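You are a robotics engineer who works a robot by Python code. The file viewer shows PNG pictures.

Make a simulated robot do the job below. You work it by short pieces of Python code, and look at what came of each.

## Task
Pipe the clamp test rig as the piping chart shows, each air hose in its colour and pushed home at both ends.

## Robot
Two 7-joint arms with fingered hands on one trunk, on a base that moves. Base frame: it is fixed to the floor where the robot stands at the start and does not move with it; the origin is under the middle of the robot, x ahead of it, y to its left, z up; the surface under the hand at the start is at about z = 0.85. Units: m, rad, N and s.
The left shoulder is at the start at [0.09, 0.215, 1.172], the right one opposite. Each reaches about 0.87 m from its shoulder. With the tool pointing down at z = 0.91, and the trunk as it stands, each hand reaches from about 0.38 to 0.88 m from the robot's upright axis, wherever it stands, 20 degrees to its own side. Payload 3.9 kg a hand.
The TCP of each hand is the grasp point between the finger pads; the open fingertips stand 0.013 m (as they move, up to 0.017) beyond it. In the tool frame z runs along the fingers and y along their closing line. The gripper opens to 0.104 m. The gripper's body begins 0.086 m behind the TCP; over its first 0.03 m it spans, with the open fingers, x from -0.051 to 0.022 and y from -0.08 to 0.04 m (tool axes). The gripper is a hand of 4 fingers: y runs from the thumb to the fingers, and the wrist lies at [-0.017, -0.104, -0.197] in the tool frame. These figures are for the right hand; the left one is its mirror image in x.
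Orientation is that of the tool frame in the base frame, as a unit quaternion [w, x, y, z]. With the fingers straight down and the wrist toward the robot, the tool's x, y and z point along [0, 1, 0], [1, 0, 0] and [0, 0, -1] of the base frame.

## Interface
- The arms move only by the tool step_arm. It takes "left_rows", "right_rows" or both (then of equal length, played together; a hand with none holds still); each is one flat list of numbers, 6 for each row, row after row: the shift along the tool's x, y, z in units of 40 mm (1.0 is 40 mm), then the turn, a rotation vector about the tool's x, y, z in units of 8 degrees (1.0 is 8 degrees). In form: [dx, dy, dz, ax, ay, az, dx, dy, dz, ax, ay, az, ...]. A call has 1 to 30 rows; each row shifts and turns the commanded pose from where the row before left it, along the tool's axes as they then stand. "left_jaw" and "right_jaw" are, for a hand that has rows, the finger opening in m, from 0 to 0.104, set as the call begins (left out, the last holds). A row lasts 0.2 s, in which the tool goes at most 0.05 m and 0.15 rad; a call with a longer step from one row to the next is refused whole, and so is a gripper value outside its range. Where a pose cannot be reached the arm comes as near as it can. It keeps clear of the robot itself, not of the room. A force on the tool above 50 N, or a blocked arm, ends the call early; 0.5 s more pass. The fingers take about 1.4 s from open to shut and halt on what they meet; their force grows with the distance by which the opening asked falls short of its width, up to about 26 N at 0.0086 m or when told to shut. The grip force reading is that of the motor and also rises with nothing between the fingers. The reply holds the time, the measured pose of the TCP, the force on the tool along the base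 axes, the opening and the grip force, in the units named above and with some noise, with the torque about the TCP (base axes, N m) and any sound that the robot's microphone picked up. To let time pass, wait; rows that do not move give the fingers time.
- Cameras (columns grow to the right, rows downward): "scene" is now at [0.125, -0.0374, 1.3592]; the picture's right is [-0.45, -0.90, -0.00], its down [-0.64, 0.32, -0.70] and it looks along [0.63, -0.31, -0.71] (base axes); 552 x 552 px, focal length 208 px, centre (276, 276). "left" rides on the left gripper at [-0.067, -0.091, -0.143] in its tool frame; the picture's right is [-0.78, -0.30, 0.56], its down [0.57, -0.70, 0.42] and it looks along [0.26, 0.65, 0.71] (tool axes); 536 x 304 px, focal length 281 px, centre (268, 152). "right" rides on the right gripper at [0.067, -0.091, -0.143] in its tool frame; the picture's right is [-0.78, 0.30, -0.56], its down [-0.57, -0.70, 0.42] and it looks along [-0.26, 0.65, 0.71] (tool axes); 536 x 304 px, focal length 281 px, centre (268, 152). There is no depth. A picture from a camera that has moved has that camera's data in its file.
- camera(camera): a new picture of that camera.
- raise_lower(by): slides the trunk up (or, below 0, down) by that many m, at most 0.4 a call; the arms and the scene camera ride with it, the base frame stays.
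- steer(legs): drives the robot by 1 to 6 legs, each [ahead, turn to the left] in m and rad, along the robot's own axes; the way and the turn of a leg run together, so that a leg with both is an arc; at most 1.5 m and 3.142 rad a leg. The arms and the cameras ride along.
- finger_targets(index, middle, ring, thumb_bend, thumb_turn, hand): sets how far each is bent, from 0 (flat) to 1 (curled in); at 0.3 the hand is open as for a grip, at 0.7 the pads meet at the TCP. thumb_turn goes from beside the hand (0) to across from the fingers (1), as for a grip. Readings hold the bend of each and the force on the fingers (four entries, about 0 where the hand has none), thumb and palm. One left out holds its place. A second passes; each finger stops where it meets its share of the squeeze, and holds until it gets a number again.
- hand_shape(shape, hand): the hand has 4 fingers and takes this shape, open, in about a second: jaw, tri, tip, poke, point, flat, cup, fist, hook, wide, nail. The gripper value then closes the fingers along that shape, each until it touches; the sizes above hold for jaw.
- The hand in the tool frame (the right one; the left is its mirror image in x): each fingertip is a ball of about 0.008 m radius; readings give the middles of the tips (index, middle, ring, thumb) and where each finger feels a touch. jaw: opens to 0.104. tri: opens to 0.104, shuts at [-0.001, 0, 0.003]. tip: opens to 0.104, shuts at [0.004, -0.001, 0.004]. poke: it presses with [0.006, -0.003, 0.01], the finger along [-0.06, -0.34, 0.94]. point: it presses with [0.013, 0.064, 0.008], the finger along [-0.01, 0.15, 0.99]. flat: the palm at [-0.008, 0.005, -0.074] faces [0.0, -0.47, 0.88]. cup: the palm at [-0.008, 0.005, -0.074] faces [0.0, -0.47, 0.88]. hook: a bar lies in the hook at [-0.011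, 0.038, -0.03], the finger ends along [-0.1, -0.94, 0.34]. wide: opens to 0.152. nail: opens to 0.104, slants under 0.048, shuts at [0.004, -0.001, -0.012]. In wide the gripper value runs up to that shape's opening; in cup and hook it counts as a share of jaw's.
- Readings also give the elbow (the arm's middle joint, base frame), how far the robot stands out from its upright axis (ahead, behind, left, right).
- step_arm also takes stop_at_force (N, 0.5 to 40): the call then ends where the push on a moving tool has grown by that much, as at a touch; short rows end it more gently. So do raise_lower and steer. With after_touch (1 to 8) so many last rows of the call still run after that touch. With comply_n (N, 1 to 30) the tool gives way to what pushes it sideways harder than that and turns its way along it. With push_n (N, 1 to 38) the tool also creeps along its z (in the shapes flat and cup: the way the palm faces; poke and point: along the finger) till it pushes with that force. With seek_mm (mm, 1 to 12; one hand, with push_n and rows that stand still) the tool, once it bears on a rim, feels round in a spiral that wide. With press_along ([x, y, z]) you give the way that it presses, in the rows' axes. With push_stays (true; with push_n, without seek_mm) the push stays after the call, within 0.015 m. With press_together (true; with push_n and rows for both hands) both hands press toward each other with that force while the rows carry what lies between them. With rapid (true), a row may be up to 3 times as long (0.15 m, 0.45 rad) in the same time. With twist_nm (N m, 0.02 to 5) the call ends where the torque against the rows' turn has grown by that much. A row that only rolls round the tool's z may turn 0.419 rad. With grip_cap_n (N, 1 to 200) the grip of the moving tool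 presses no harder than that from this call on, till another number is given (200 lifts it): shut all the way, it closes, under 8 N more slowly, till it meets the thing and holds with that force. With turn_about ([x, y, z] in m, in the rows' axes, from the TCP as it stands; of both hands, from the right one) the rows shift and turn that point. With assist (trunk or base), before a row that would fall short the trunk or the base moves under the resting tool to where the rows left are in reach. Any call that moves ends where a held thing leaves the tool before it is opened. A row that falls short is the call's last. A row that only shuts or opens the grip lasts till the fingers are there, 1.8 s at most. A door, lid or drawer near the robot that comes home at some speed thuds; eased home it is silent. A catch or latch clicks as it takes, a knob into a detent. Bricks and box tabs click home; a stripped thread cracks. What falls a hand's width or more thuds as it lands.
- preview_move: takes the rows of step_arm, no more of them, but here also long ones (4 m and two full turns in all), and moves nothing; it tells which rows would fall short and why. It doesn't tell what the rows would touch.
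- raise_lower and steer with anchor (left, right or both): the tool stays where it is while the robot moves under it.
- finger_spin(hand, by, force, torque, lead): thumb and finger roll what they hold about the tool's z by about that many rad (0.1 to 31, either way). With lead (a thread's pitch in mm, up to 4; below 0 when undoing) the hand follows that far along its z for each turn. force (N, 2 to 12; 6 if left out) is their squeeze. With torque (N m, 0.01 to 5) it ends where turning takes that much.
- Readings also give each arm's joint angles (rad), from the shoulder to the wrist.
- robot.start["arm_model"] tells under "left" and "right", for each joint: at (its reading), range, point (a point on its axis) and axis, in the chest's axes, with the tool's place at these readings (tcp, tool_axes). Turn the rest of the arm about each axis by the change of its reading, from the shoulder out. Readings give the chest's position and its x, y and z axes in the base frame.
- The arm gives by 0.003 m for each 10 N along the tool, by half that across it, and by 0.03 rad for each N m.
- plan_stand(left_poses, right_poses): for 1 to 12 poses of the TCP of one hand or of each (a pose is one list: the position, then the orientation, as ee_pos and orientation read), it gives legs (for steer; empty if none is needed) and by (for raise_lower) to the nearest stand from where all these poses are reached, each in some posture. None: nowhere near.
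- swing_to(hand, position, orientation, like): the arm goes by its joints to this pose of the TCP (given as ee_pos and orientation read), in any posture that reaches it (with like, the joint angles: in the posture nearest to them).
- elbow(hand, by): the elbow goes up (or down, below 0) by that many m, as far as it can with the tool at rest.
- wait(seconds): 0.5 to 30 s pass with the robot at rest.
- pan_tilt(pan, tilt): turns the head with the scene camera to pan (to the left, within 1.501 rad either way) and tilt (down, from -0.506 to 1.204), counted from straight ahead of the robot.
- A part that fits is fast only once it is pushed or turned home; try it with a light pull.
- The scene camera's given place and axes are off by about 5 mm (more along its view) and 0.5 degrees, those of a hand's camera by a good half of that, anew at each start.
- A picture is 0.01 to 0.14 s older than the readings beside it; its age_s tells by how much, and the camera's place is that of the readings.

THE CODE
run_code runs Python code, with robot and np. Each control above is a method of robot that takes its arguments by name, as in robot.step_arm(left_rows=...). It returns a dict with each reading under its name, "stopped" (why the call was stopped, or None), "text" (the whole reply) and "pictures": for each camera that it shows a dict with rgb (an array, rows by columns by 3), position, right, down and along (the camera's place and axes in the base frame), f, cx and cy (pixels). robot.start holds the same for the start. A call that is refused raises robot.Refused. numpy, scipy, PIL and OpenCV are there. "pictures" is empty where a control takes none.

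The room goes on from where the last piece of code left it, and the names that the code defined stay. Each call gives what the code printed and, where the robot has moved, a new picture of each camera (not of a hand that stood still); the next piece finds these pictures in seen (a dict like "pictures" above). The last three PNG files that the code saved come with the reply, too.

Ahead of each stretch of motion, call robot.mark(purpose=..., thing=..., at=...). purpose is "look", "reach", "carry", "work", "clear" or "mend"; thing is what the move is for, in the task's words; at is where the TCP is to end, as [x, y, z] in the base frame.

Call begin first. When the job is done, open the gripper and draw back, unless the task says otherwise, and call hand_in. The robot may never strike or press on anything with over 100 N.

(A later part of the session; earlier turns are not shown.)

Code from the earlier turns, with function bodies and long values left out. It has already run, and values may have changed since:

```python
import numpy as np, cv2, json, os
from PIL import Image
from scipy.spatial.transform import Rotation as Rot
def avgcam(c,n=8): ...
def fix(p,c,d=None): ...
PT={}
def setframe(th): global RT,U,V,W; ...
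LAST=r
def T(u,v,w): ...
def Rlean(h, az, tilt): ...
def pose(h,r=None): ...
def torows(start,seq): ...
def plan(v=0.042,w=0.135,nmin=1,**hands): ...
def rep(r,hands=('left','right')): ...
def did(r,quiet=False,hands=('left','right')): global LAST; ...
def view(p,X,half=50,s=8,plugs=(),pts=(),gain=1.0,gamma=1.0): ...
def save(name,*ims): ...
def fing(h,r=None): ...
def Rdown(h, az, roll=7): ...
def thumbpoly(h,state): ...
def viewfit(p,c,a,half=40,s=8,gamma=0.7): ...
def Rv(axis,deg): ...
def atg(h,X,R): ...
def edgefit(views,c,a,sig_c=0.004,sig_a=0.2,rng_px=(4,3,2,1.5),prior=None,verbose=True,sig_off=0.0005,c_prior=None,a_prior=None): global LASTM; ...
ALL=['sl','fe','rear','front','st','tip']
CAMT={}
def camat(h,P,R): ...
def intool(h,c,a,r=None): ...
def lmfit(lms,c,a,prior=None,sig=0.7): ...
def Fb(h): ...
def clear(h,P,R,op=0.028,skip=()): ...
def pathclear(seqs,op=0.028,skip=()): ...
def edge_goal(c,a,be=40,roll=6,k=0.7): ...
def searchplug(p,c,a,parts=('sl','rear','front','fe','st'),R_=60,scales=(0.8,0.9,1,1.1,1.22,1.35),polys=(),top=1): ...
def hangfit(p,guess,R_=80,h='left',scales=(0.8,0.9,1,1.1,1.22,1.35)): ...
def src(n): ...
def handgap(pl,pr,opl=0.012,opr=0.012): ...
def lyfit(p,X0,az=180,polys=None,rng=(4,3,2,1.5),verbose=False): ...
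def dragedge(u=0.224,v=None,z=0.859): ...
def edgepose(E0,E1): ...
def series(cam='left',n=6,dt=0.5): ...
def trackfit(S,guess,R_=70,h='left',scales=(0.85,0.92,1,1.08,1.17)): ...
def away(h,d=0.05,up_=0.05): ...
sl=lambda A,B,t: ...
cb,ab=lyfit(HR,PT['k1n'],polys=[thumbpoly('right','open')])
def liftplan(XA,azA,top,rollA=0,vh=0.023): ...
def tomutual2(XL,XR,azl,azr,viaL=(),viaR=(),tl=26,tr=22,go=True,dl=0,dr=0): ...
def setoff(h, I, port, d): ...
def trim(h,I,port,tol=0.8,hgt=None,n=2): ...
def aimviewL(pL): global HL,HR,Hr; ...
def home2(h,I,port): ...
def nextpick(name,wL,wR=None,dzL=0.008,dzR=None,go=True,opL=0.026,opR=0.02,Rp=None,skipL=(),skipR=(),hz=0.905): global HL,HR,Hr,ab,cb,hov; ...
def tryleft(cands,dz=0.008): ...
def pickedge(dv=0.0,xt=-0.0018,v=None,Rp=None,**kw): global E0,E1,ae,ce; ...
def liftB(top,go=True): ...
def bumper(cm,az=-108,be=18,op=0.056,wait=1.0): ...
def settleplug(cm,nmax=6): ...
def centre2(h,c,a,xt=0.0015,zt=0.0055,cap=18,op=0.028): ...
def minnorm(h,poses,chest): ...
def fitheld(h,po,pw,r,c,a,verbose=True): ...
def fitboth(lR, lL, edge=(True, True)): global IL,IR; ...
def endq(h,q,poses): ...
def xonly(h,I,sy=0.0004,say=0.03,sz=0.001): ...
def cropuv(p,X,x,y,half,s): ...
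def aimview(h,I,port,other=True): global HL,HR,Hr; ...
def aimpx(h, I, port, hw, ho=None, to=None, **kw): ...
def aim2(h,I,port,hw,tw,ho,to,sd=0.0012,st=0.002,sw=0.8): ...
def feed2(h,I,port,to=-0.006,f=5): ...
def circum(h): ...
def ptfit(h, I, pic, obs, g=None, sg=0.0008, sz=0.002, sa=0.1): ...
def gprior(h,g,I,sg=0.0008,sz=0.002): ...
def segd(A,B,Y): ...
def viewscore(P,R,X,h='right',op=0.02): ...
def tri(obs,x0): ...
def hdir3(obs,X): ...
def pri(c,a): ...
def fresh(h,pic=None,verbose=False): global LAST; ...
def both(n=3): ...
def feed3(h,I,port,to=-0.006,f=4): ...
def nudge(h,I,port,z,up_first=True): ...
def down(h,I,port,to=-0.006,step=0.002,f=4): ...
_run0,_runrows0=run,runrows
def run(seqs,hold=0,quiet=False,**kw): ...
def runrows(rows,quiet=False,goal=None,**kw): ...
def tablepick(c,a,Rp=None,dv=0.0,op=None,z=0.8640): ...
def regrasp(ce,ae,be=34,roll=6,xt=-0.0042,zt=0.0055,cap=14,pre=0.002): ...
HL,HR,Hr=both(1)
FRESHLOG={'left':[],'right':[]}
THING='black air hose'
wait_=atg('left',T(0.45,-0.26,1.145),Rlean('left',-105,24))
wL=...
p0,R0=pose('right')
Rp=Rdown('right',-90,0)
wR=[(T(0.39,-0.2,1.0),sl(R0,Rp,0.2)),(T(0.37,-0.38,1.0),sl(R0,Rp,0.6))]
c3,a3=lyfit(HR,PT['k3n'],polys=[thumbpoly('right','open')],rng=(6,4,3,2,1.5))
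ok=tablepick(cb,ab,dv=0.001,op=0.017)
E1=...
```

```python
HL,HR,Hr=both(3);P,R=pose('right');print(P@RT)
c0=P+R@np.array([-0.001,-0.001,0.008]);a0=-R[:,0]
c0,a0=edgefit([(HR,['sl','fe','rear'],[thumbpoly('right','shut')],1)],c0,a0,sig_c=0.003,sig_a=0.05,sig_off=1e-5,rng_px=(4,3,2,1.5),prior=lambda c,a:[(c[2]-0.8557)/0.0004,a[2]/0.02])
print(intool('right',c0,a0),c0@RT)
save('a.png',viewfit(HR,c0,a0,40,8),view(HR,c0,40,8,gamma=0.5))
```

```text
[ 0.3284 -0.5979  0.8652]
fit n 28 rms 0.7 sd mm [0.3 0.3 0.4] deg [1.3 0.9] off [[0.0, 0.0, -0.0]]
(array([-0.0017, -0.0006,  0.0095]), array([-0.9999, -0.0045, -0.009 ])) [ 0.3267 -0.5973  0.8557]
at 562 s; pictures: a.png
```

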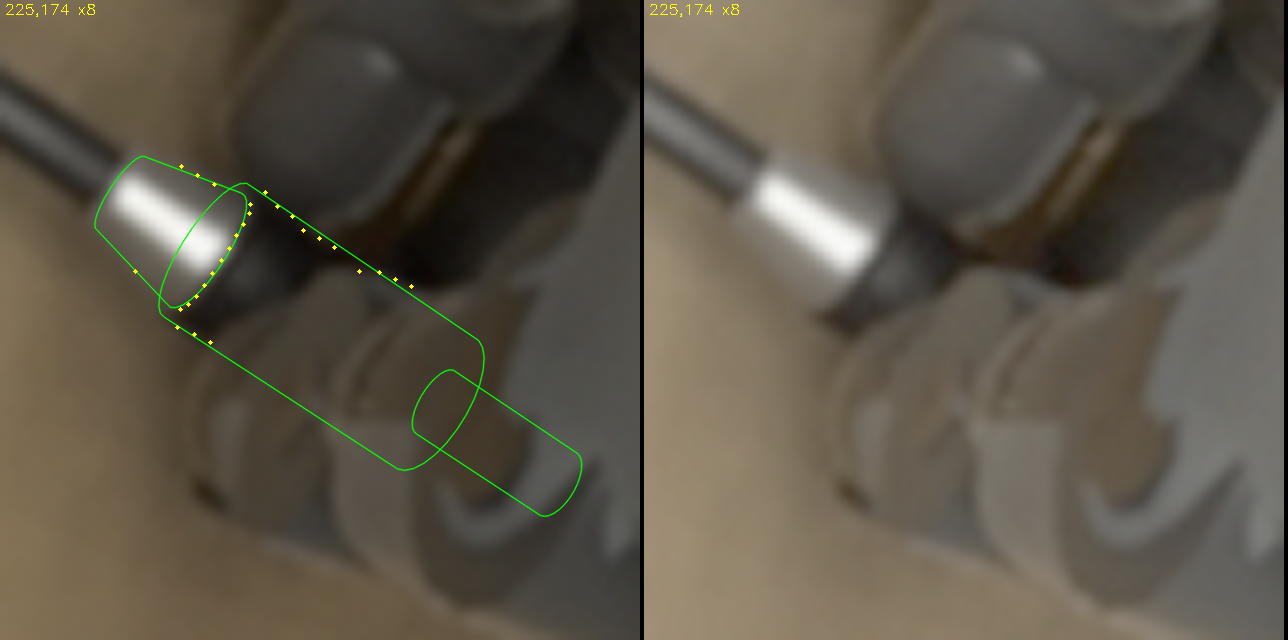

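```python
def dragedge(u=0.224,v=None,z=0.859,lift=0.005,Rp=None):
    p,R=pose('right');b=p@RT;v=b[1] if v is None else v;Rp=Rdown('right',-90,0) if Rp is None else Rp
    g=T(u,v,z)
    robot.mark(purpose="carry",thing=THING,at=[float(x) for x in g])
    s=plan(right=[(T(b[0]-0.004,b[1],b[2]+lift+0.001),R),(T(0.255,v,b[2]+lift),Rp),(g,Rp)],v=0.026)['right']
    runrows({'right':torows((p-0.001*W,R),s)},goal={'right':(g,Rp)});fing('right')
    q=fix(robot.camera(camera='right')['pictures']['right'],'right')
    did(robot.step_arm(right_rows=[0.]*6*3,right_jaw=0.03),True)
    q1=fix(avgcam('right',2),'right');fresh('right',q1);return q,q1
def edgepose(E0,E1,zt=0.007):
    P,R=pose('right');c0=P+R@np.array([-0.001,-0.001,zt]);a0=-R[:,0]
    c0,a0=edgefit([(E0,['sl','fe','rear'],[thumbpoly('right','shut')],1)],c0,a0,sig_c=0.002,sig_a=0.05,sig_off=1e-5,verbose=False,rng_px=(3,2,1.5))
    print('held',intool('right',c0,a0))
    ag=a0-0.2*W;ag/=np.linalg.norm(ag)
    cg,sc=searchplug(E1,c0-0.006*W,ag,parts=('sl','rear','front','fe'),R_=12,scales=(0.97,1,1.03),polys=[thumbpoly('right','open')])
    pri=lambda c,a:[(c-c0)@V/0.0015,((c-c0)@U-0.0007)/0.0015,(a-a0)@V/0.06]
    c,a=edgefit([(E1,['sl','fe','rear','front'],[thumbpoly('right','open')],1)],cg,ag,sig_c=0.01,sig_a=0.3,sig_off=1e-5,prior=pri)
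    print('free',(c@RT).round(4),(a@RT).round(3),'droop',np.rad2deg(np.arcsin(-a[2])).round(1),'moved',((c-c0)@RT*1e3).round(1));return c,a
E0,E1=dragedge(z=0.861,lift=0.002);ce,ae=edgepose(E0,E1,0.0095);save('b.png',viewfit(E1,ce,ae,40,7))
if 5<np.rad2deg(np.arcsin(-ae[2]))<30: print(regrasp(ce,ae,xt=-0.0018,zt=0.0045,cap=18,pre=0.001))
```

```text
t 563.9 stopped stopped in row 6 (right hand): the held thing left the tool; the commanded pose is now the measured one
  right pinch [ 0.2277 -0.5986  0.8565] F [0.1, -0.3, 0.1] open 0.0 grip 6.7 q [-0.382, 0.817, -0.199, 1.82, 0.023, -1.288, 1.73]
  > right joints allow a turn about the tool's z of: [2.618, -6.283]
  > stopped in row 6 (right hand): the held thing left the tool; the commanded pose is now the measured one
  err right [-0.6 -0.7  0.3] mm 0.22 deg
   right_bend [0.7, 0.71, 0.96, 0.7, 1.0]
   right_finger forces [0.1, 0.0, 0.0, 0.0, 0.0, 0.1]
   right_fingertips [[0.0075, 0.0058, 0.0043], [-0.0111, 0.0045, 0.0032], [-0.0304, -0.0065, -0.0551], [0.0001, -0.0054, 0.0019]]
   right_touch None
   right_wrist_torque [-0.01, 0.02, 0.02]
held (array([ 0.0001, -0.0001,  0.0098]), array([-0.9963,  0.0743, -0.0425]))
fit n 22 rms 0.57 sd mm [1.  1.1 1.8] deg [5.4 1.3] off [[-0.0, -0.0, -0.1]]
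free [ 0.2304 -0.6031  0.8394] [-0.863 -0.183 -0.471] droop 28.1 moved [  6.8  -4.8 -12. ]
 clearance right [((10, 'bench', 'index'), 5), ((13, 'bench', 'index'), 4), ((18, 'bench', 'index'), 3)]
fit n 45 rms 0.73 sd mm [0.8 0.8 1. ] deg [3.5 1.1] off [[-0.3, 0.2, -0.1], [0.4, -0.1, -0.0]]
in tool [-0.0005 -0.0039 -0.0046] [-0.747  0.005  0.665] x at pads [-0.0102 -0.0039  0.004 ] [-0.4  0.3 -0.3]
corr [ 1.8 -1.7 -9.1]
NOT SHUT
False
at 567 s; pictures: scene, right, b.png, a.png
```

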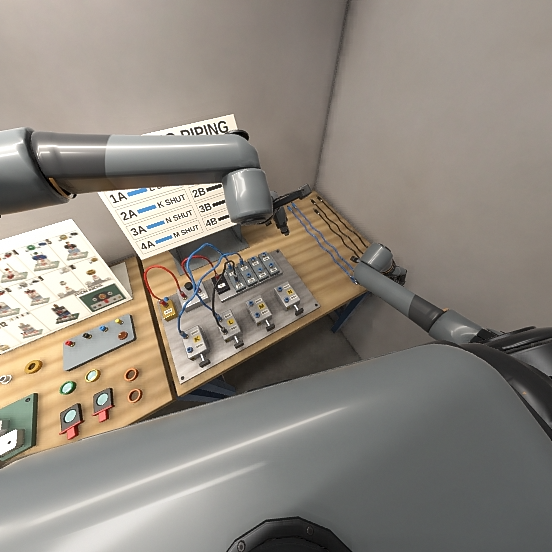

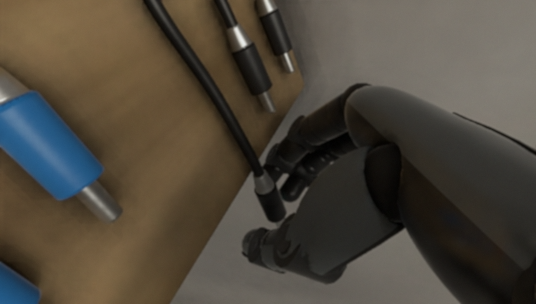

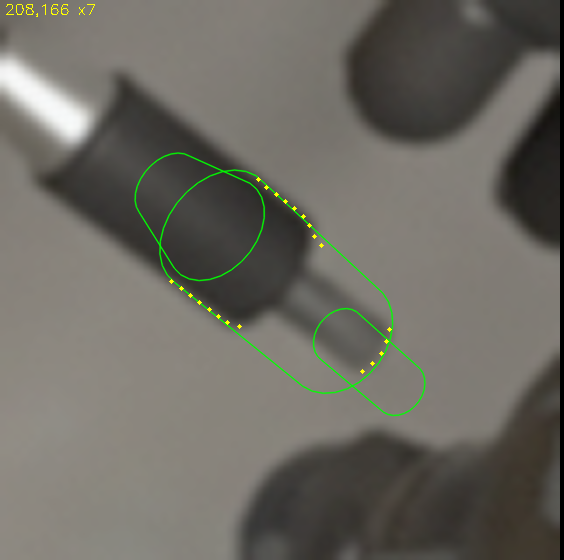

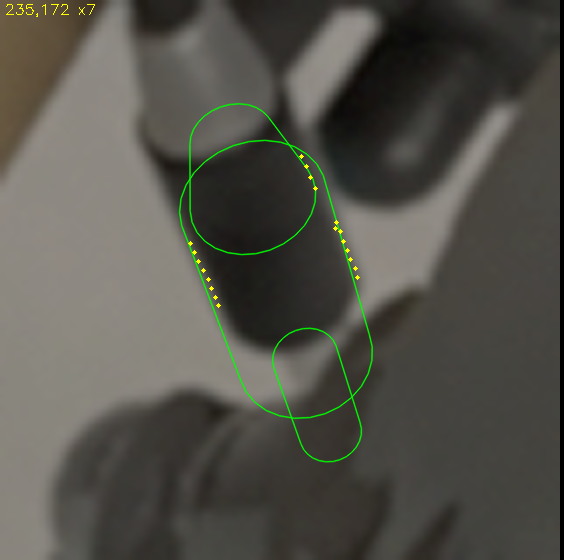

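```python
HL,HR,Hr=both(3);E2=HR;pol=[thumbpoly('right','open')]
lm=[(E1,0.025,(208+372/7,166+348/7)),(E1,-0.012,(208+80/7,166+132/7)),(E2,-0.0205,(235+160/7,172+20/7)),(E2,-0.012,(235+208/7,172+112/7))]
c,a=ce+0.015*U+0.012*W,T(-0.98,0,-0.2)
for i in range(4): c,a=lmfit(lm,c,a)
c,a=edgefit([(E1,ALL,pol,1),(E2,['sl','fe','rear','front','neck'],pol,1)],c,a,sig_c=0.004,sig_a=0.2,sig_off=0.0004,rng_px=(3,2,1.5))
print((c@RT).round(4),(a@RT).round(3),intool('right',c,a));ce,ae=c,a
save('a.png',viewfit(E1,c,a,40,7),viewfit(E2,c,a,40,7))
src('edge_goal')
for be in(34,30,26,22):
    P,R=edge_goal(ce,ae,be=be,roll=6);at_=R.T@ae;ct=np.array([-0.0018,-0.0005,0.004])+at_*(0.0005)/at_[2];P=ce-R@ct;print(be,at_.round(2),(P@RT).round(3),clear('right',P,R,0.03),clear('right',P,R,0.008)[0])
```

```text
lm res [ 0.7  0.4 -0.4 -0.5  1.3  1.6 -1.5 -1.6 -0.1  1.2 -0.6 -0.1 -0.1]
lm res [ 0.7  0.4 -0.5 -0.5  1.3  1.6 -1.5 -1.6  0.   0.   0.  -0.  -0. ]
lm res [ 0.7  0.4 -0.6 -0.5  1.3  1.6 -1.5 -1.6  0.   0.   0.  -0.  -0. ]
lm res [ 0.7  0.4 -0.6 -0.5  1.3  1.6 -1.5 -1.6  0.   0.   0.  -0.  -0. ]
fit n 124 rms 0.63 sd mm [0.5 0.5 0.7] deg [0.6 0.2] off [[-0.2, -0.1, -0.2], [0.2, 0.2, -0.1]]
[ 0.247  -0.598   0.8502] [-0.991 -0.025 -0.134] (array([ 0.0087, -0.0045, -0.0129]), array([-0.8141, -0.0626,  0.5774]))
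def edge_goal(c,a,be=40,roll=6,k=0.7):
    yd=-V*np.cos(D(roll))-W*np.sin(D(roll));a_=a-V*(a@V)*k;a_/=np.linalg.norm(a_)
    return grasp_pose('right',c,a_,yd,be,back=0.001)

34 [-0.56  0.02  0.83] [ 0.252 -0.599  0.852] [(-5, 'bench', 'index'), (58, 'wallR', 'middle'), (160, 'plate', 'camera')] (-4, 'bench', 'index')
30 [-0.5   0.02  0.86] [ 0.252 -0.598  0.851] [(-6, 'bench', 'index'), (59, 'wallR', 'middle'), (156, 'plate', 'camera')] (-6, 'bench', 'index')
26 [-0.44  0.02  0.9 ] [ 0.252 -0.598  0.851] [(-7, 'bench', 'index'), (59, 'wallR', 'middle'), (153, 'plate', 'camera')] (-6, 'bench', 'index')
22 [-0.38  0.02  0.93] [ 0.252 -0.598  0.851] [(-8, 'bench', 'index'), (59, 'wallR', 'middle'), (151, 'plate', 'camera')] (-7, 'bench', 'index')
at 567 s; pictures: a.png
```

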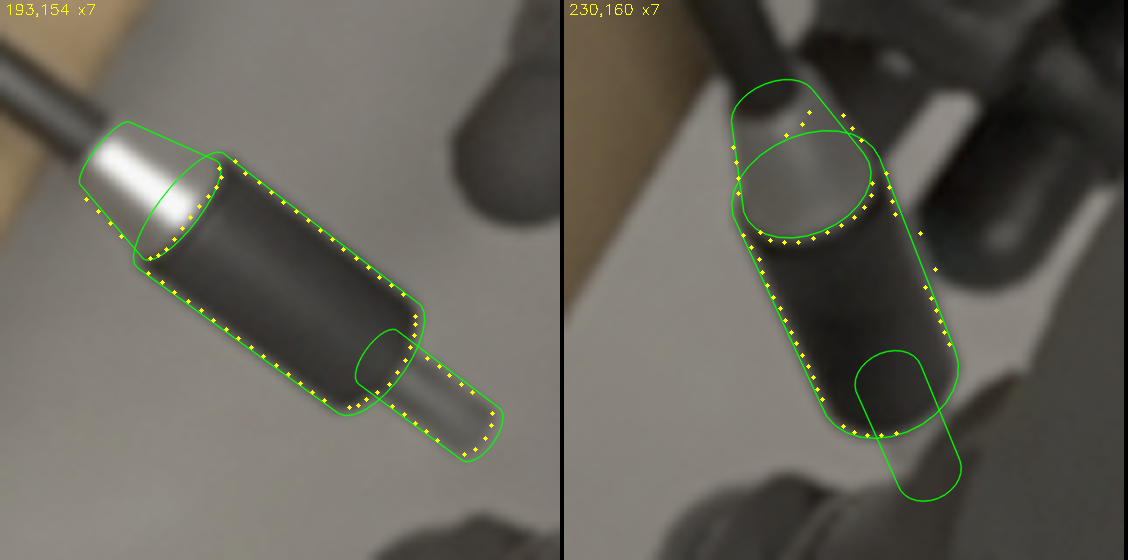

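```python
P,R=pose('right');g=(ce-R@np.array([-0.0013,-0.0005,0.004]),R);print(clear('right',*g,0.03),((g[0]-P)@RT*1e3).round(1))
if clear('right',*g,0.03)[0][0]>=2:
    robot.mark(purpose="mend",thing=THING,at=[float(x) for x in g[0]-0.022*U])
    run(plan(right=[g],v=0.012),quiet=True)
    did(robot.step_arm(right_rows=[0.]*6,right_jaw=0.0,grip_cap_n=9),hands=('right',));fing('right');fresh('right')
    if LAST['right_opening']>0.004:
        P,R=pose('right');g2=(P-0.022*U-0.004*W,R);run(plan(right=[g2],v=0.012),quiet=True)
        E0=fix(robot.camera(camera='right')['pictures']['right'],'right')
        did(robot.step_arm(right_rows=[0.]*6*3,right_jaw=0.03),True);E1=fix(avgcam('right',2),'right');fresh('right',E1)
        c0=ce-0.0215*U-0.006*W;ag=T(-0.96,-0.025,-0.28);ag/=np.linalg.norm(ag)
        cg,sc=searchplug(E1,c0,ag,parts=('sl','rear','front','fe'),R_=16,scales=(0.97,1,1.03),polys=pol)
        pri=lambda c,a:[(c-c0)@V/0.0015,(c-c0)@U/0.002,(a-ae)@V/0.06]
        ce,ae=edgefit([(E1,['sl','fe','rear','front'],pol,1)],cg,ag,sig_c=0.01,sig_a=0.3,sig_off=1e-5,prior=pri)
        print((ce@RT).round(4),(ae@RT).round(3),sc);save('b.png',viewfit(E1,ce,ae,40,7))
```

```text
[(2, 'bench', 'index'), (60, 'wallR', 'middle'), (171, 'plate', 'camera')] [16.2  5.  10.6]
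t 569.6 stopped None
  right pinch [ 0.2507 -0.5995  0.847 ] F [-0.4, 0.9, -0.3] open 0.0072 grip 8.8 q [0.01, 0.801, -0.435, 1.529, 0.131, -1.639, 1.407]
  > right joints allow a turn about the tool's z of: [1.396, -2.618]
   right_bend [0.68, 0.68, 0.99, 0.67, 1.0]
   right_finger forces [4.9, 4.2, 0.1, 0.0, 9.4, 0.0]
   right_fingertips [[0.0082, 0.0103, 0.0041], [-0.0109, 0.0108, 0.004], [-0.0299, -0.0074, -0.0595], [0.0002, -0.0134, 0.0029]]
   right_touch [[0.0056, 0.0059, 0.002], [-0.0096, 0.0048, 0.0047], None, [0.0002, -0.006, 0.0034]]
   right_wrist_torque [0.01, -0.01, -0.02]
fit n 49 rms 0.66 sd mm [1.2 1.  1. ] deg [1.6 0.9] off [[0.0, -0.0, -0.1]]
[ 0.2266 -0.5989  0.8435] [-0.971 -0.031 -0.237] 1.0279308219386327
at 573 s; pictures: scene, right, b.png
```

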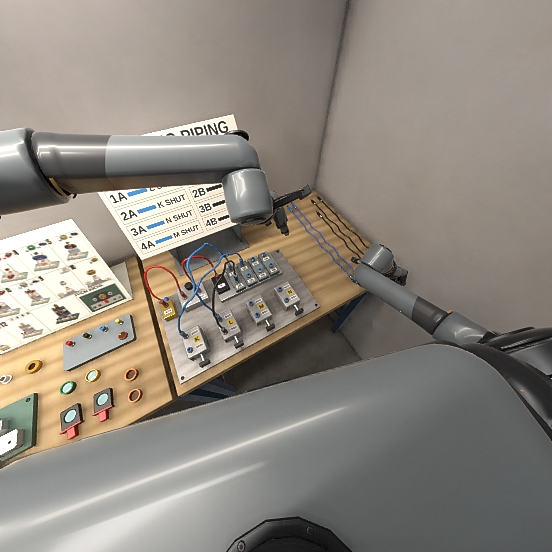

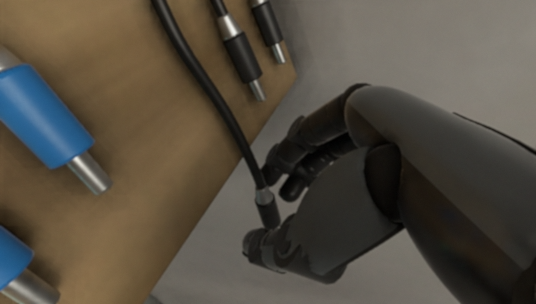

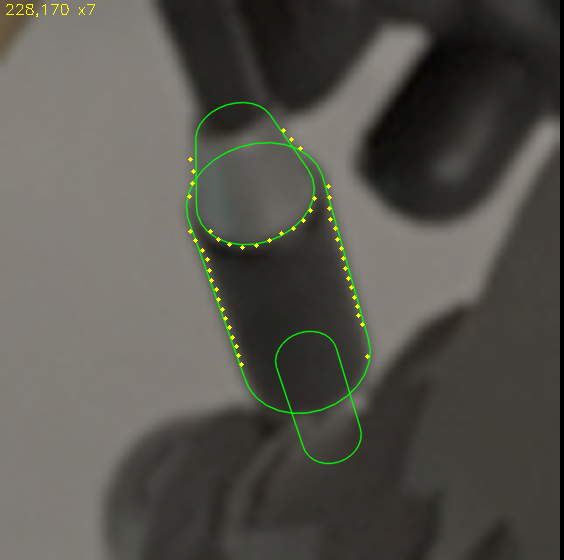

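```python
P,R=edge_goal(ce,ae,be=34,roll=6);print((camat('right',P,R)['position']@RT).round(3),(HR['position']@RT).round(3))
print(regrasp(ce,ae,xt=-0.0018,zt=0.0045,cap=18,pre=0.0))
```

```text
[ 0.374 -0.51   0.911] [ 0.351 -0.506  0.939]
 clearance right [((6, 'bench', 'index'), 4), ((8, 'bench', 'index'), 3), ((10, 'bench', 'index'), 2)]
fit n 93 rms 0.62 sd mm [1.2 0.9 0.8] deg [1.5 1. ] off [[0.2, -0.4, -0.1], [-0.2, 0.4, -0.1]]
in tool [-0.0021  0.0001  0.0044] [-0.555  0.049  0.83 ] x at pads [-0.0019  0.0001  0.004 ] [ 0.7 -0.2  0.9]
corr [-0.   0.3 -0.1]
t 576.4 stopped None
  right pinch [ 0.2301 -0.5987  0.8403] F [-0.9, -0.6, 0.6] open 0.005 grip 12.2 q [0.159, 0.759, -0.539, 1.318, 0.19, -1.787, 1.297]
  > right joints allow a turn about the tool's z of: [0.873, -2.269]
   right_bend [0.69, 0.69, 1.0, 0.66, 1.0]
   right_finger forces [5.1, 5.5, 0.1, 0.0, 11.2, 0.1]
   right_fingertips [[0.007, 0.0082, 0.0036], [-0.0107, 0.0095, 0.0038], [-0.03, -0.0059, -0.0645], [0.0001, -0.0123, 0.002]]
   right_touch [[0.005, 0.0054, 0.0003], [-0.0078, 0.0049, 0.0054], None, [-0.0005, -0.0058, 0.0031]]
   right_wrist_torque [-0.02, 0.01, 0.01]
True
at 576 s; pictures: scene, right, a.png
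```

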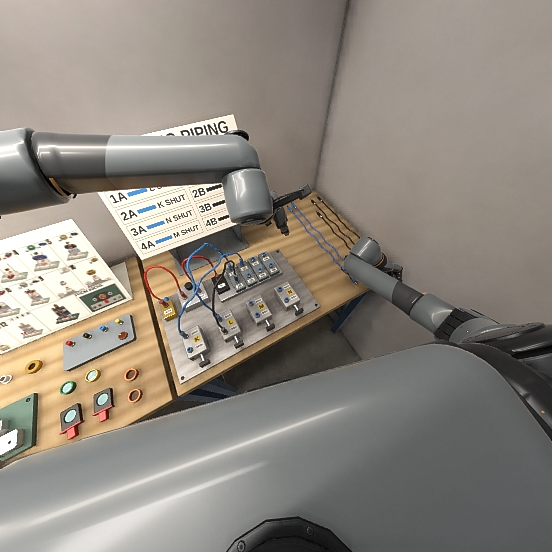

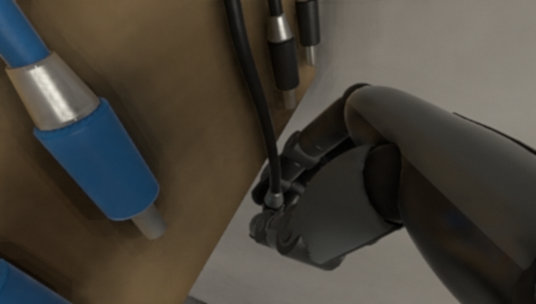

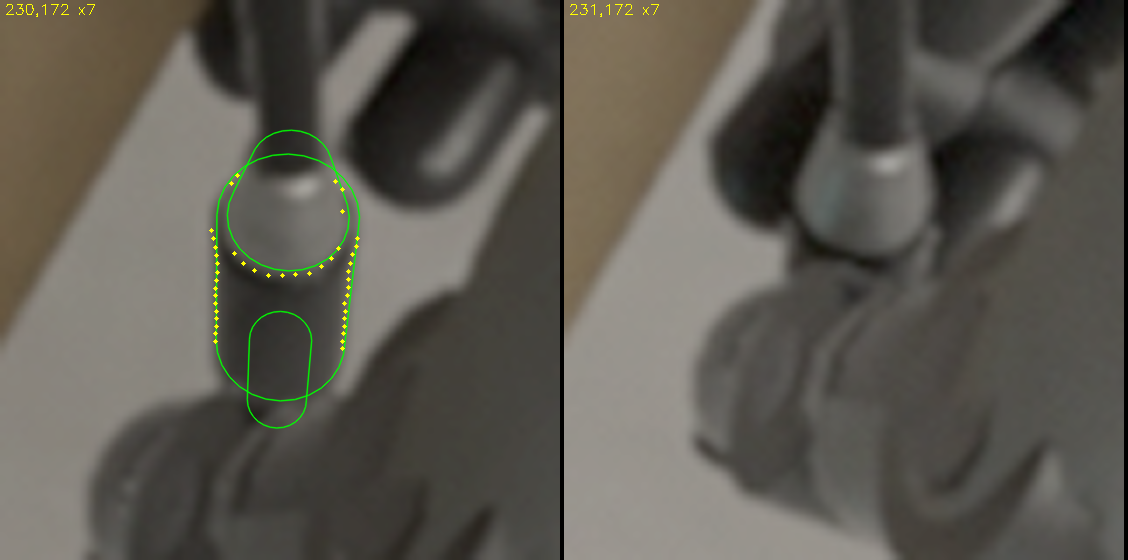

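```python
print({k:(v@RT).round(3).tolist() for k,v in PT.items() if k[0] in 'bk' and len(k)==3})
RH=Rv(V,-22)@Rlean('right',90,-26);top=atg('right',T(0.485,-0.48,1.505),RH)
s=liftplan((0.40,-0.615),25,top);print(len(s));pathclear({'right':s[2:]},0.012)
print(min(handgap(pose('left'),b,0.03) for b in s))
r=robot.preview_move(right_rows=torows(pose('right'),s)[:180]);print(r['text'].split('\n')[0])
SC=fix(avgcam('scene',2),'scene')
save('a.png',np.array(Image.fromarray(HL['rgb'][40:304,270:536]).resize((1064,1056),Image.BICUBIC)))
```

```text
{'b1f': [0.785, -0.407, 0.857], 'b1n': [0.325, -0.436, 0.856], 'b2f': [0.795, -0.464, 0.857], 'b2n': [0.332, -0.467, 0.856], 'b3f': [0.788, -0.498, 0.857], 'b3n': [0.326, -0.5, 0.856], 'b4f': [0.8, -0.529, 0.857], 'b4n': [0.337, -0.535, 0.856], 'k1f': [0.79, -0.564, 0.857], 'k1n': [0.326, -0.566, 0.856], 'k2f': [0.788, -0.597, 0.857], 'k2n': [0.326, -0.599, 0.856], 'k3f': [0.774, -0.626, 0.857], 'k3n': [0.313, -0.627, 0.856], 'k4f': [0.78, -0.669, 0.857], 'k4n': [0.318, -0.667, 0.856]}
29
 clearance right [((54, 'wallR', 'middle'), 8), ((54, 'wallR', 'middle'), 9), ((54, 'wallR', 'middle'), 10)]
(183, 'camera', 'wrist')
every row is in reach
at 576 s; pictures: scene, a.png
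```

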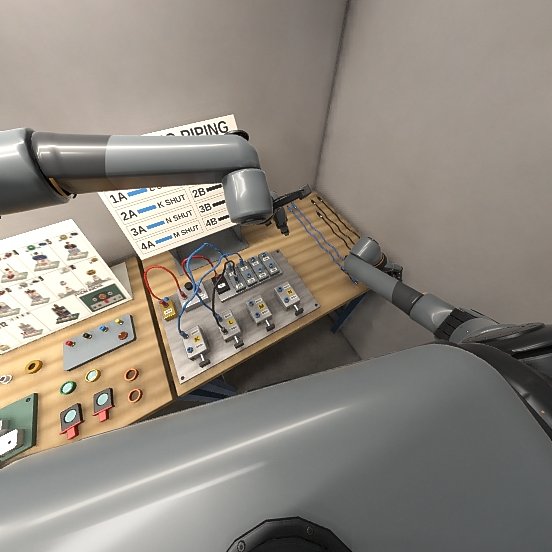

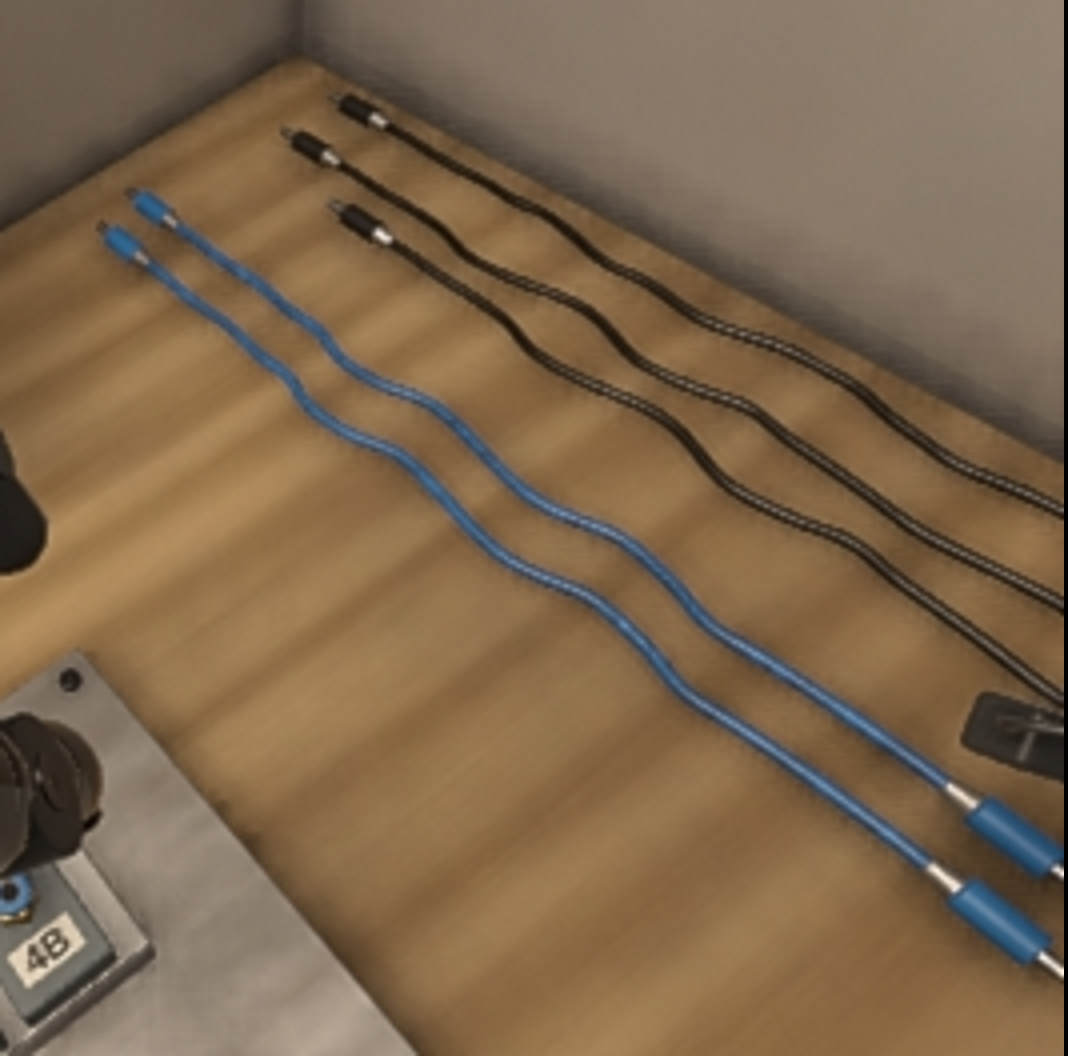

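```python
robot.mark(purpose="carry",thing=THING,at=[float(x) for x in top[0]])
r=run({'right':s},right_jaw=0.0,grip_cap_n=18);fing('right')
if not r['stopped']:
    S=series(n=3);tr=trackfit(S,T(0.47,-0.353,1.139))
    save('a.png',*[viewfit(p,c,a,60,3) for p,(t,c,a,sc) in zip(S,tr)])
```

```text
t 582.6 stopped None
  right pinch [ 0.4886 -0.4734  1.5054] F [-0.6, -1.1, -1.1] open 0.0051 grip 18.2 q [1.154, 1.454, -0.379, 1.97, 1.077, -1.461, 0.374]
  > right joints allow a turn about the tool's z of: [2.793, -2.443]
  err right [1.9 1.  2.2] mm 0.38 deg
   right_bend [0.71, 0.68, 1.0, 0.66, 1.0]
   right_finger forces [7.6, 12.7, 0.0, 0.0, 14.8, 0.1]
   right_fingertips [[0.0066, 0.0057, 0.0035], [-0.0111, 0.0098, 0.0046], [-0.0301, -0.0054, -0.0641], [-0.0014, -0.0116, 0.0024]]
   right_touch [[0.0029, 0.0033, 0.0008], [-0.0075, 0.0073, 0.0049], None, [-0.0015, -0.005, 0.0028]]
   right_wrist_torque [-0.03, -0.01, 0.02]
583.18 [ 0.4618 -0.3315  1.1529] [ 0.02  0.03 -1.  ] 1.07
583.67 [ 0.4641 -0.3498  1.1476] [-0.    0.01 -1.  ] 1.03
584.26 [ 0.4573 -0.3389  1.1558] [-0.    0.01 -1.  ] 1.1
at 584 s; pictures: scene, right, a.png
```

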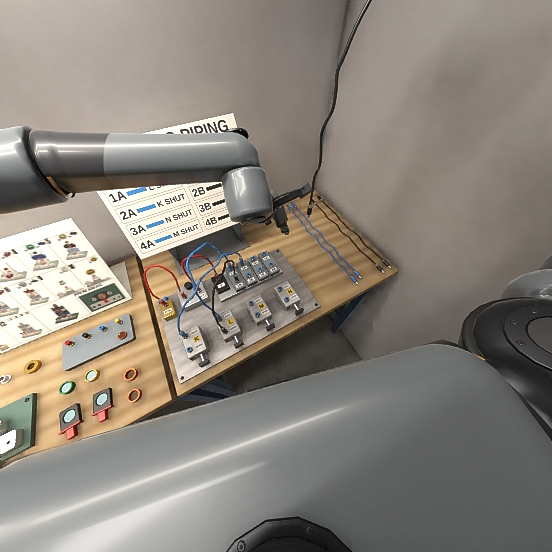

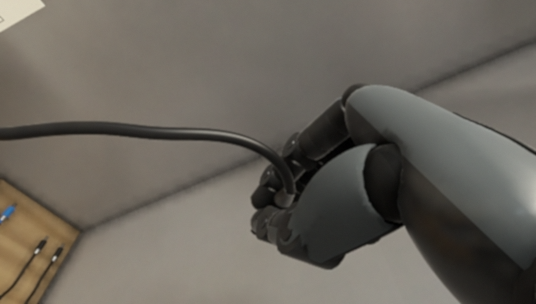

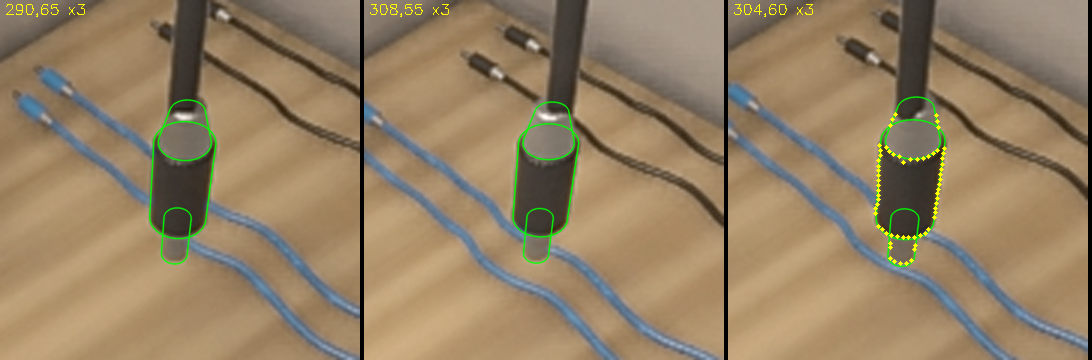

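```python
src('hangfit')
ims=[];obs=[]
for i in range(2):
    q=fix(robot.camera(camera='left')['pictures']['left'],'left');sc_=fix(robot.camera(camera='scene')['pictures']['scene'],'scene');obs.append((q,sc_))
for q,sc_ in obs:
    c,a,s_=hangfit(q,T(0.462,-0.343,1.151),R_=70,h='left',scales=(0.92,1,1.08));print((c@RT).round(4),s_)
    ims.append(view(sc_,c,15,20,[(c,a)],gamma=0.7))
save('a.png',*ims)
```

```text
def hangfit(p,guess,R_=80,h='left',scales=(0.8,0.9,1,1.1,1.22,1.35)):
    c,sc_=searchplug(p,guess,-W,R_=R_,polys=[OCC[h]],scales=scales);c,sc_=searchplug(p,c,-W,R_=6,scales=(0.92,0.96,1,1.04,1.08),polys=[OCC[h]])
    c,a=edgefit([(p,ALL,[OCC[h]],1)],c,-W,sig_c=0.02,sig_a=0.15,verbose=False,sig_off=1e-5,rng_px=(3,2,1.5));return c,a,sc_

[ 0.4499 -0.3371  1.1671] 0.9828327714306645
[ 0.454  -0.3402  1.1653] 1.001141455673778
at 587 s; pictures: a.png
```

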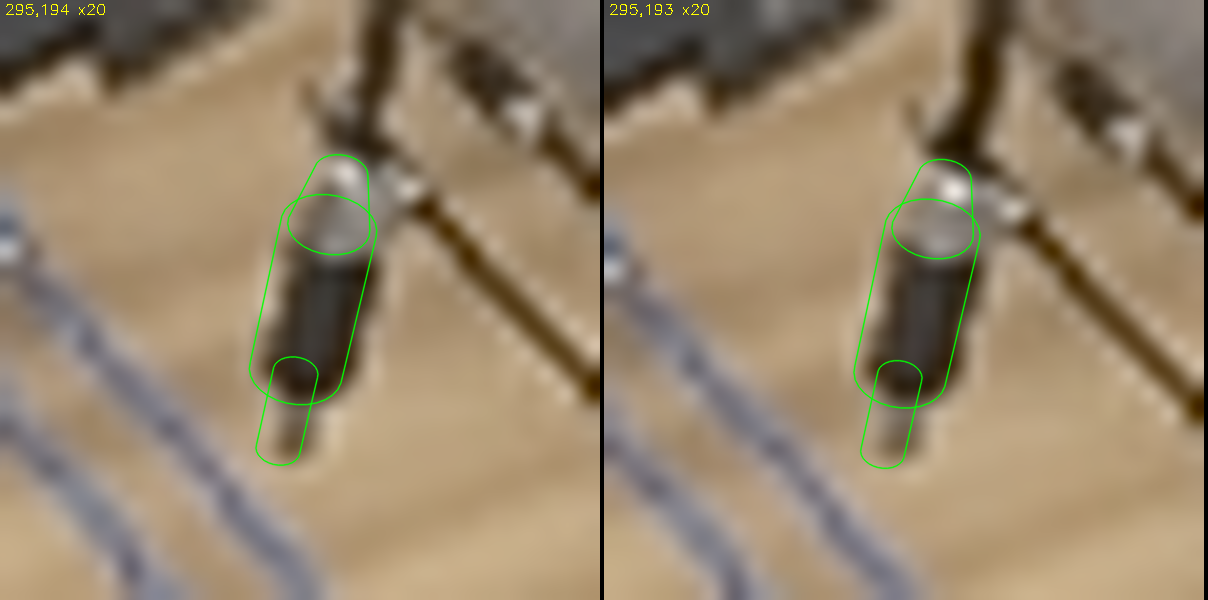

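```python
out=[];ims=[]
for i in range(3):
    q=fix(robot.camera(camera='left')['pictures']['left'],'left');c,a,s_=hangfit(q,T(0.458,-0.341,1.158),R_=50,h='left',scales=(0.9,0.95,1,1.05,1.1));print((c@RT).round(4),(a@RT).round(2),round(s_,2));ims.append(viewfit(q,c,a,36,7));out.append(c)
save('a.png',*ims)
HL,HR,Hr=both(1);print(HL['position']@RT)
save('b.png',np.array(Image.fromarray(HR['rgb']).resize((1072,608),Image.BICUBIC)))
```

```text
[ 0.4531 -0.3515  1.1617] [ 0.02  0.   -1.  ] 1.07
[ 0.4419 -0.3489  1.1634] [-0.01  0.01 -1.  ] 1.04
[ 0.4477 -0.3438  1.1638] [ 0.01  0.02 -1.  ] 1.04
[ 0.3689 -0.2398  1.2949]
at 593 s; pictures: a.png, b.png
```

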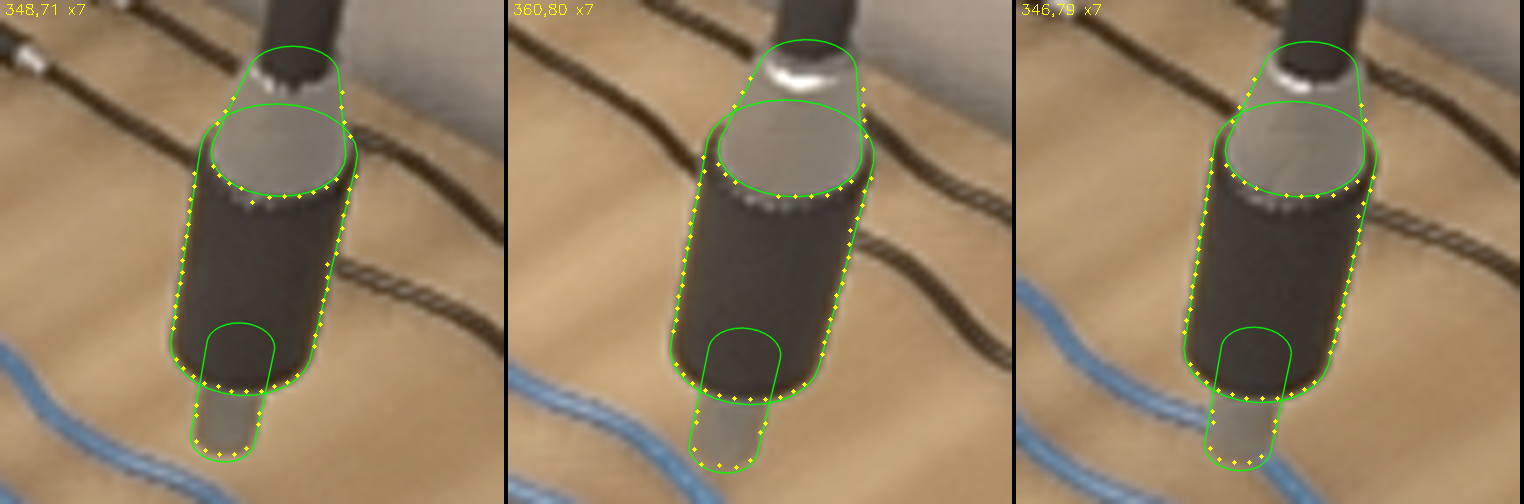

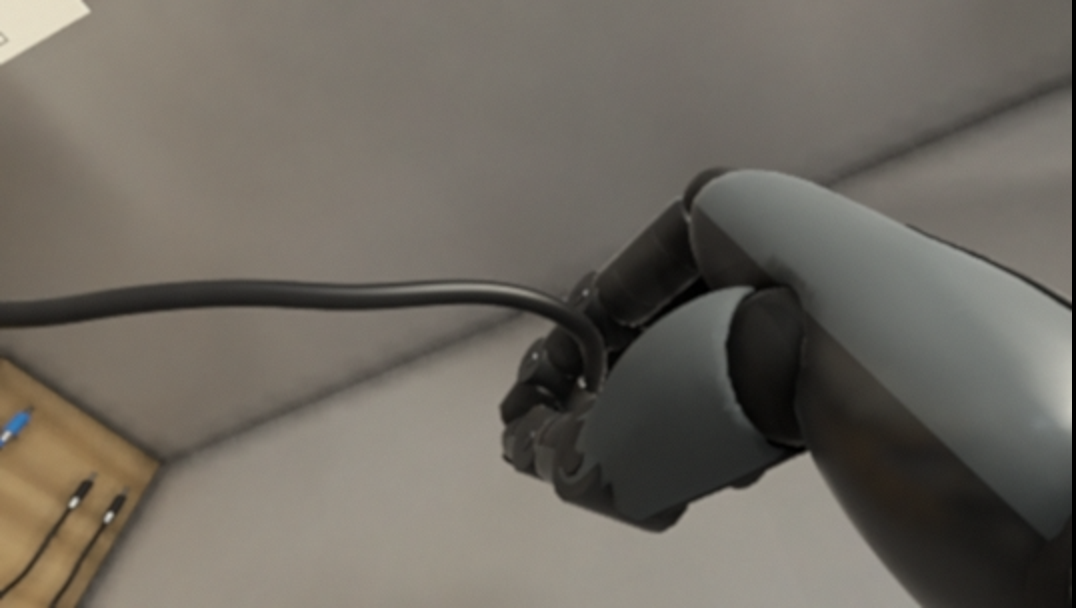

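```python
cm=T(0.447,-0.348,1.1625)
res=bumper(cm,be=16);fing('right')
if res is not None: print(centre2('left',*res,xt=0.003))
```

```text
every row is in reach
plug [ 0.4409 -0.3414  1.1639] 1.02 in tool [ 0.0053 -0.0087  0.0022] [ 0.31 -0.03  0.95]
plug [ 0.4403 -0.3446  1.1634] 1.05 in tool [ 0.0024 -0.0082  0.0036] [ 0.29 -0.02  0.96]
plug [ 0.4424 -0.3509  1.1633] 1.09 in tool [-0.0028 -0.0043  0.0052] [ 0.28 -0.01  0.96]
plug [ 0.4425 -0.3496  1.1629] 1.09 in tool [-0.0015 -0.0045  0.0052] [ 0.29 -0.01  0.96]
   right_bend [0.73, 0.66, 1.0, 0.68, 1.0]
   right_finger forces [0.5, 14.8, 0.1, 0.0, 16.3, 0.1]
   right_fingertips [[0.0073, -0.0006, 0.0008], [-0.0112, 0.011, 0.0049], [-0.0301, -0.0054, -0.0641], [0.0009, -0.0083, 0.0009]]
   right_touch [[0.0031, 0.0069, -0.0092], [-0.0081, 0.008, 0.0052], None, [0.0, -0.0028, 0.0021]]
   right_wrist_torque [-0.04, -0.03, 0.01]
corr [-5.6 -3.9 -0.3]
plug [ 0.4478 -0.3523  1.1633] 1.06 in tool [0.0026 0.0053 0.0051] [0.28 0.01 0.96]
plug [ 0.4488 -0.3522  1.1623] 1.06 in tool [0.0033 0.0062 0.0059] [0.29 0.01 0.96]
corr [-0.5  6.2  0. ]
t 605.8 stopped None
  left pinch [ 0.4431 -0.3581  1.1662] F [0.3, -0.8, 0.2] open 0.0052 grip 18.2 q [1.768, 0.351, -1.428, 1.386, -1.97, 1.108, -1.546]
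  > left joints allow a turn about the tool's z of: [0.873, -1.222]
   left_bend [0.7, 0.69, 0.97, 0.67, 1.0]
   left_finger forces [5.9, 9.1, 0.1, 0.1, 14.4, 0.1]
   left_fingertips [[-0.0072, 0.0062, 0.0043], [0.0111, 0.0093, 0.0037], [0.0295, -0.0069, -0.0567], [0.001, -0.0114, 0.0017]]
   left_touch [[-0.0028, 0.0038, 0.0021], [0.0081, 0.0042, 0.005], None, [0.0006, -0.0052, 0.0015]]
   left_wrist_torque [0.01, 0.01, -0.02]
True
at 606 s; pictures: scene, right, left, b.png, a.png
```

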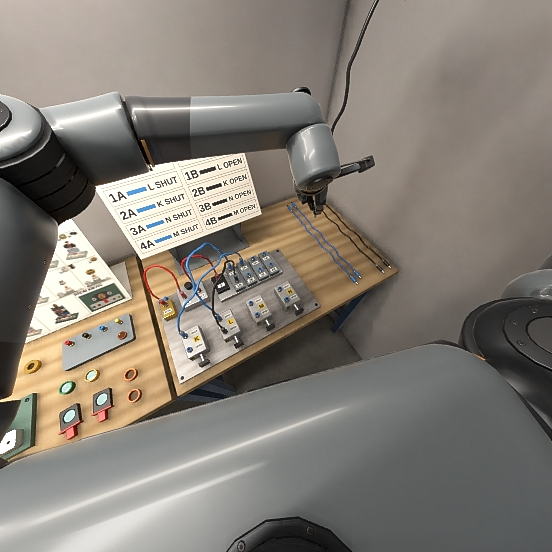

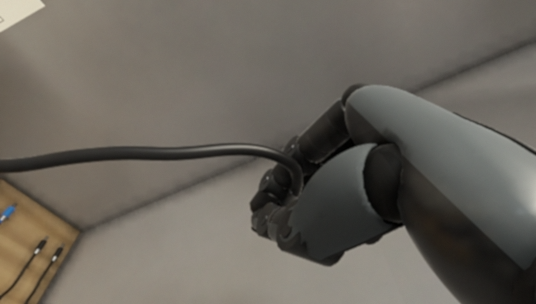

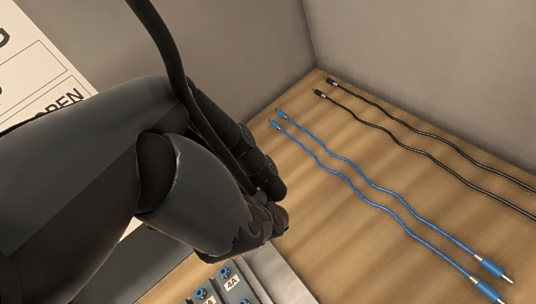

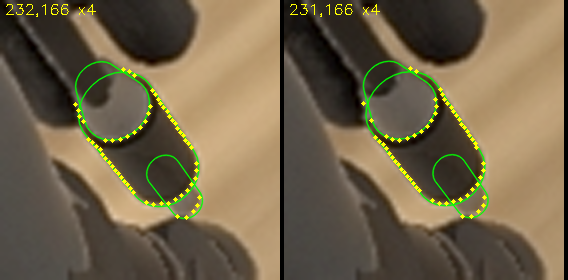

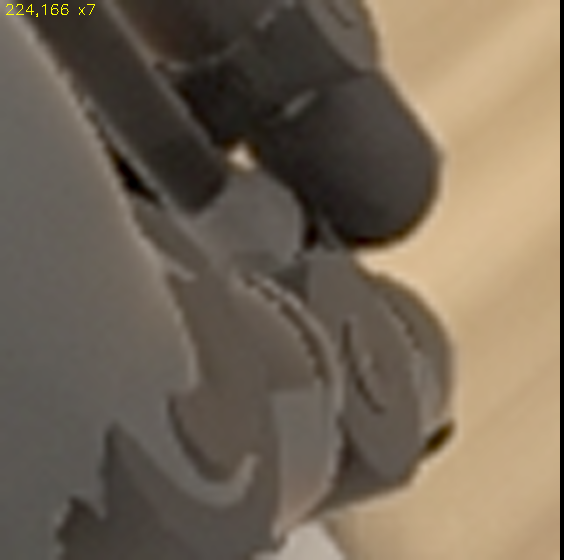

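```python
print(tomutual2(T(0.43,-0.055,1.185),T(0.47,-0.175,1.185),-118,120,viaL=[(T(0.45,-0.22,1.19),0.4)],viaR=[(T(0.48,-0.37,1.33),0.6)],dl=2))
```

```text
clearance left [((55, '1B-LO', 'middle'), 11), ((55, '1B-LO', 'middle'), 12), ((61, '1B-LO', 'middle'), 10)]
 clearance right [((110, '1B-LO', 'index'), 12), ((124, '1B-LO', 'index'), 11), ((153, '1B-LO', 'index'), 10)]
gap (79, 'index', 'index') span [0.35 0.29 0.22 0.17 0.14 0.13 0.13]
left cam sees [331. 107.] dist 0.263 from (tool of other) [ 0.94 -0.07 -0.34]
right cam sees [120. 142.] dist 0.234 from (tool of other) [-0.9   0.14 -0.41]
cam gap 0.203
13 every row is in reach
t 608.9 stopped None
  left pinch [ 0.4297 -0.0622  1.1898] F [0.0, 0.9, 0.4] open 0.0043 grip 18.1 q [1.47, 1.59, -1.414, 2.311, -1.698, 0.646, -2.026]
  right pinch [ 0.4667 -0.174   1.1843] F [-0.3, 0.2, -0.4] open 0.0019 grip 18.0 q [0.738, 0.981, -0.55, 2.143, 1.471, -1.21, 0.433]
  > left joints allow a turn about the tool's z of: [0.175, -5.76]
  > right joints allow a turn about the tool's z of: [3.142, -3.142]
  err left [ 0.2 -1.   0.2] mm 0.21 deg
  err right [-0.5 -3.4 -0.3] mm 0.35 deg
   left_bend [0.71, 0.69, 1.0, 0.67, 1.0]
   left_finger forces [6.7, 11.3, 0.0, 0.0, 14.4, 0.0]
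   left_fingertips [[-0.0066, 0.0051, 0.0025], [0.0106, 0.0086, 0.0042], [0.0297, -0.0033, -0.0642], [0.001, -0.0114, 0.0017]]
   left_touch [[-0.0016, 0.004, 0.0017], [0.0075, 0.0067, 0.0038], None, [0.0006, -0.005, 0.0025]]
   left_wrist_torque [-0.01, -0.01, -0.02]
   right_bend [0.73, 0.66, 1.0, 0.68, 1.0]
   right_finger forces [0.6, 14.1, 0.0, 0.0, 15.8, 0.1]
   right_fingertips [[0.0073, -0.0006, 0.0008], [-0.0112, 0.011, 0.0049], [-0.0301, -0.0054, -0.0641], [0.0009, -0.0083, 0.0009]]
   right_touch [[0.0029, 0.0054, -0.0094], [-0.0082, 0.0084, 0.005], None, [-0.0005, -0.0023, 0.0022]]
   right_wrist_torque [0.02, 0.03, 0.02]
True
at 609 s; pictures: scene, right, left, a.png, b.png
```

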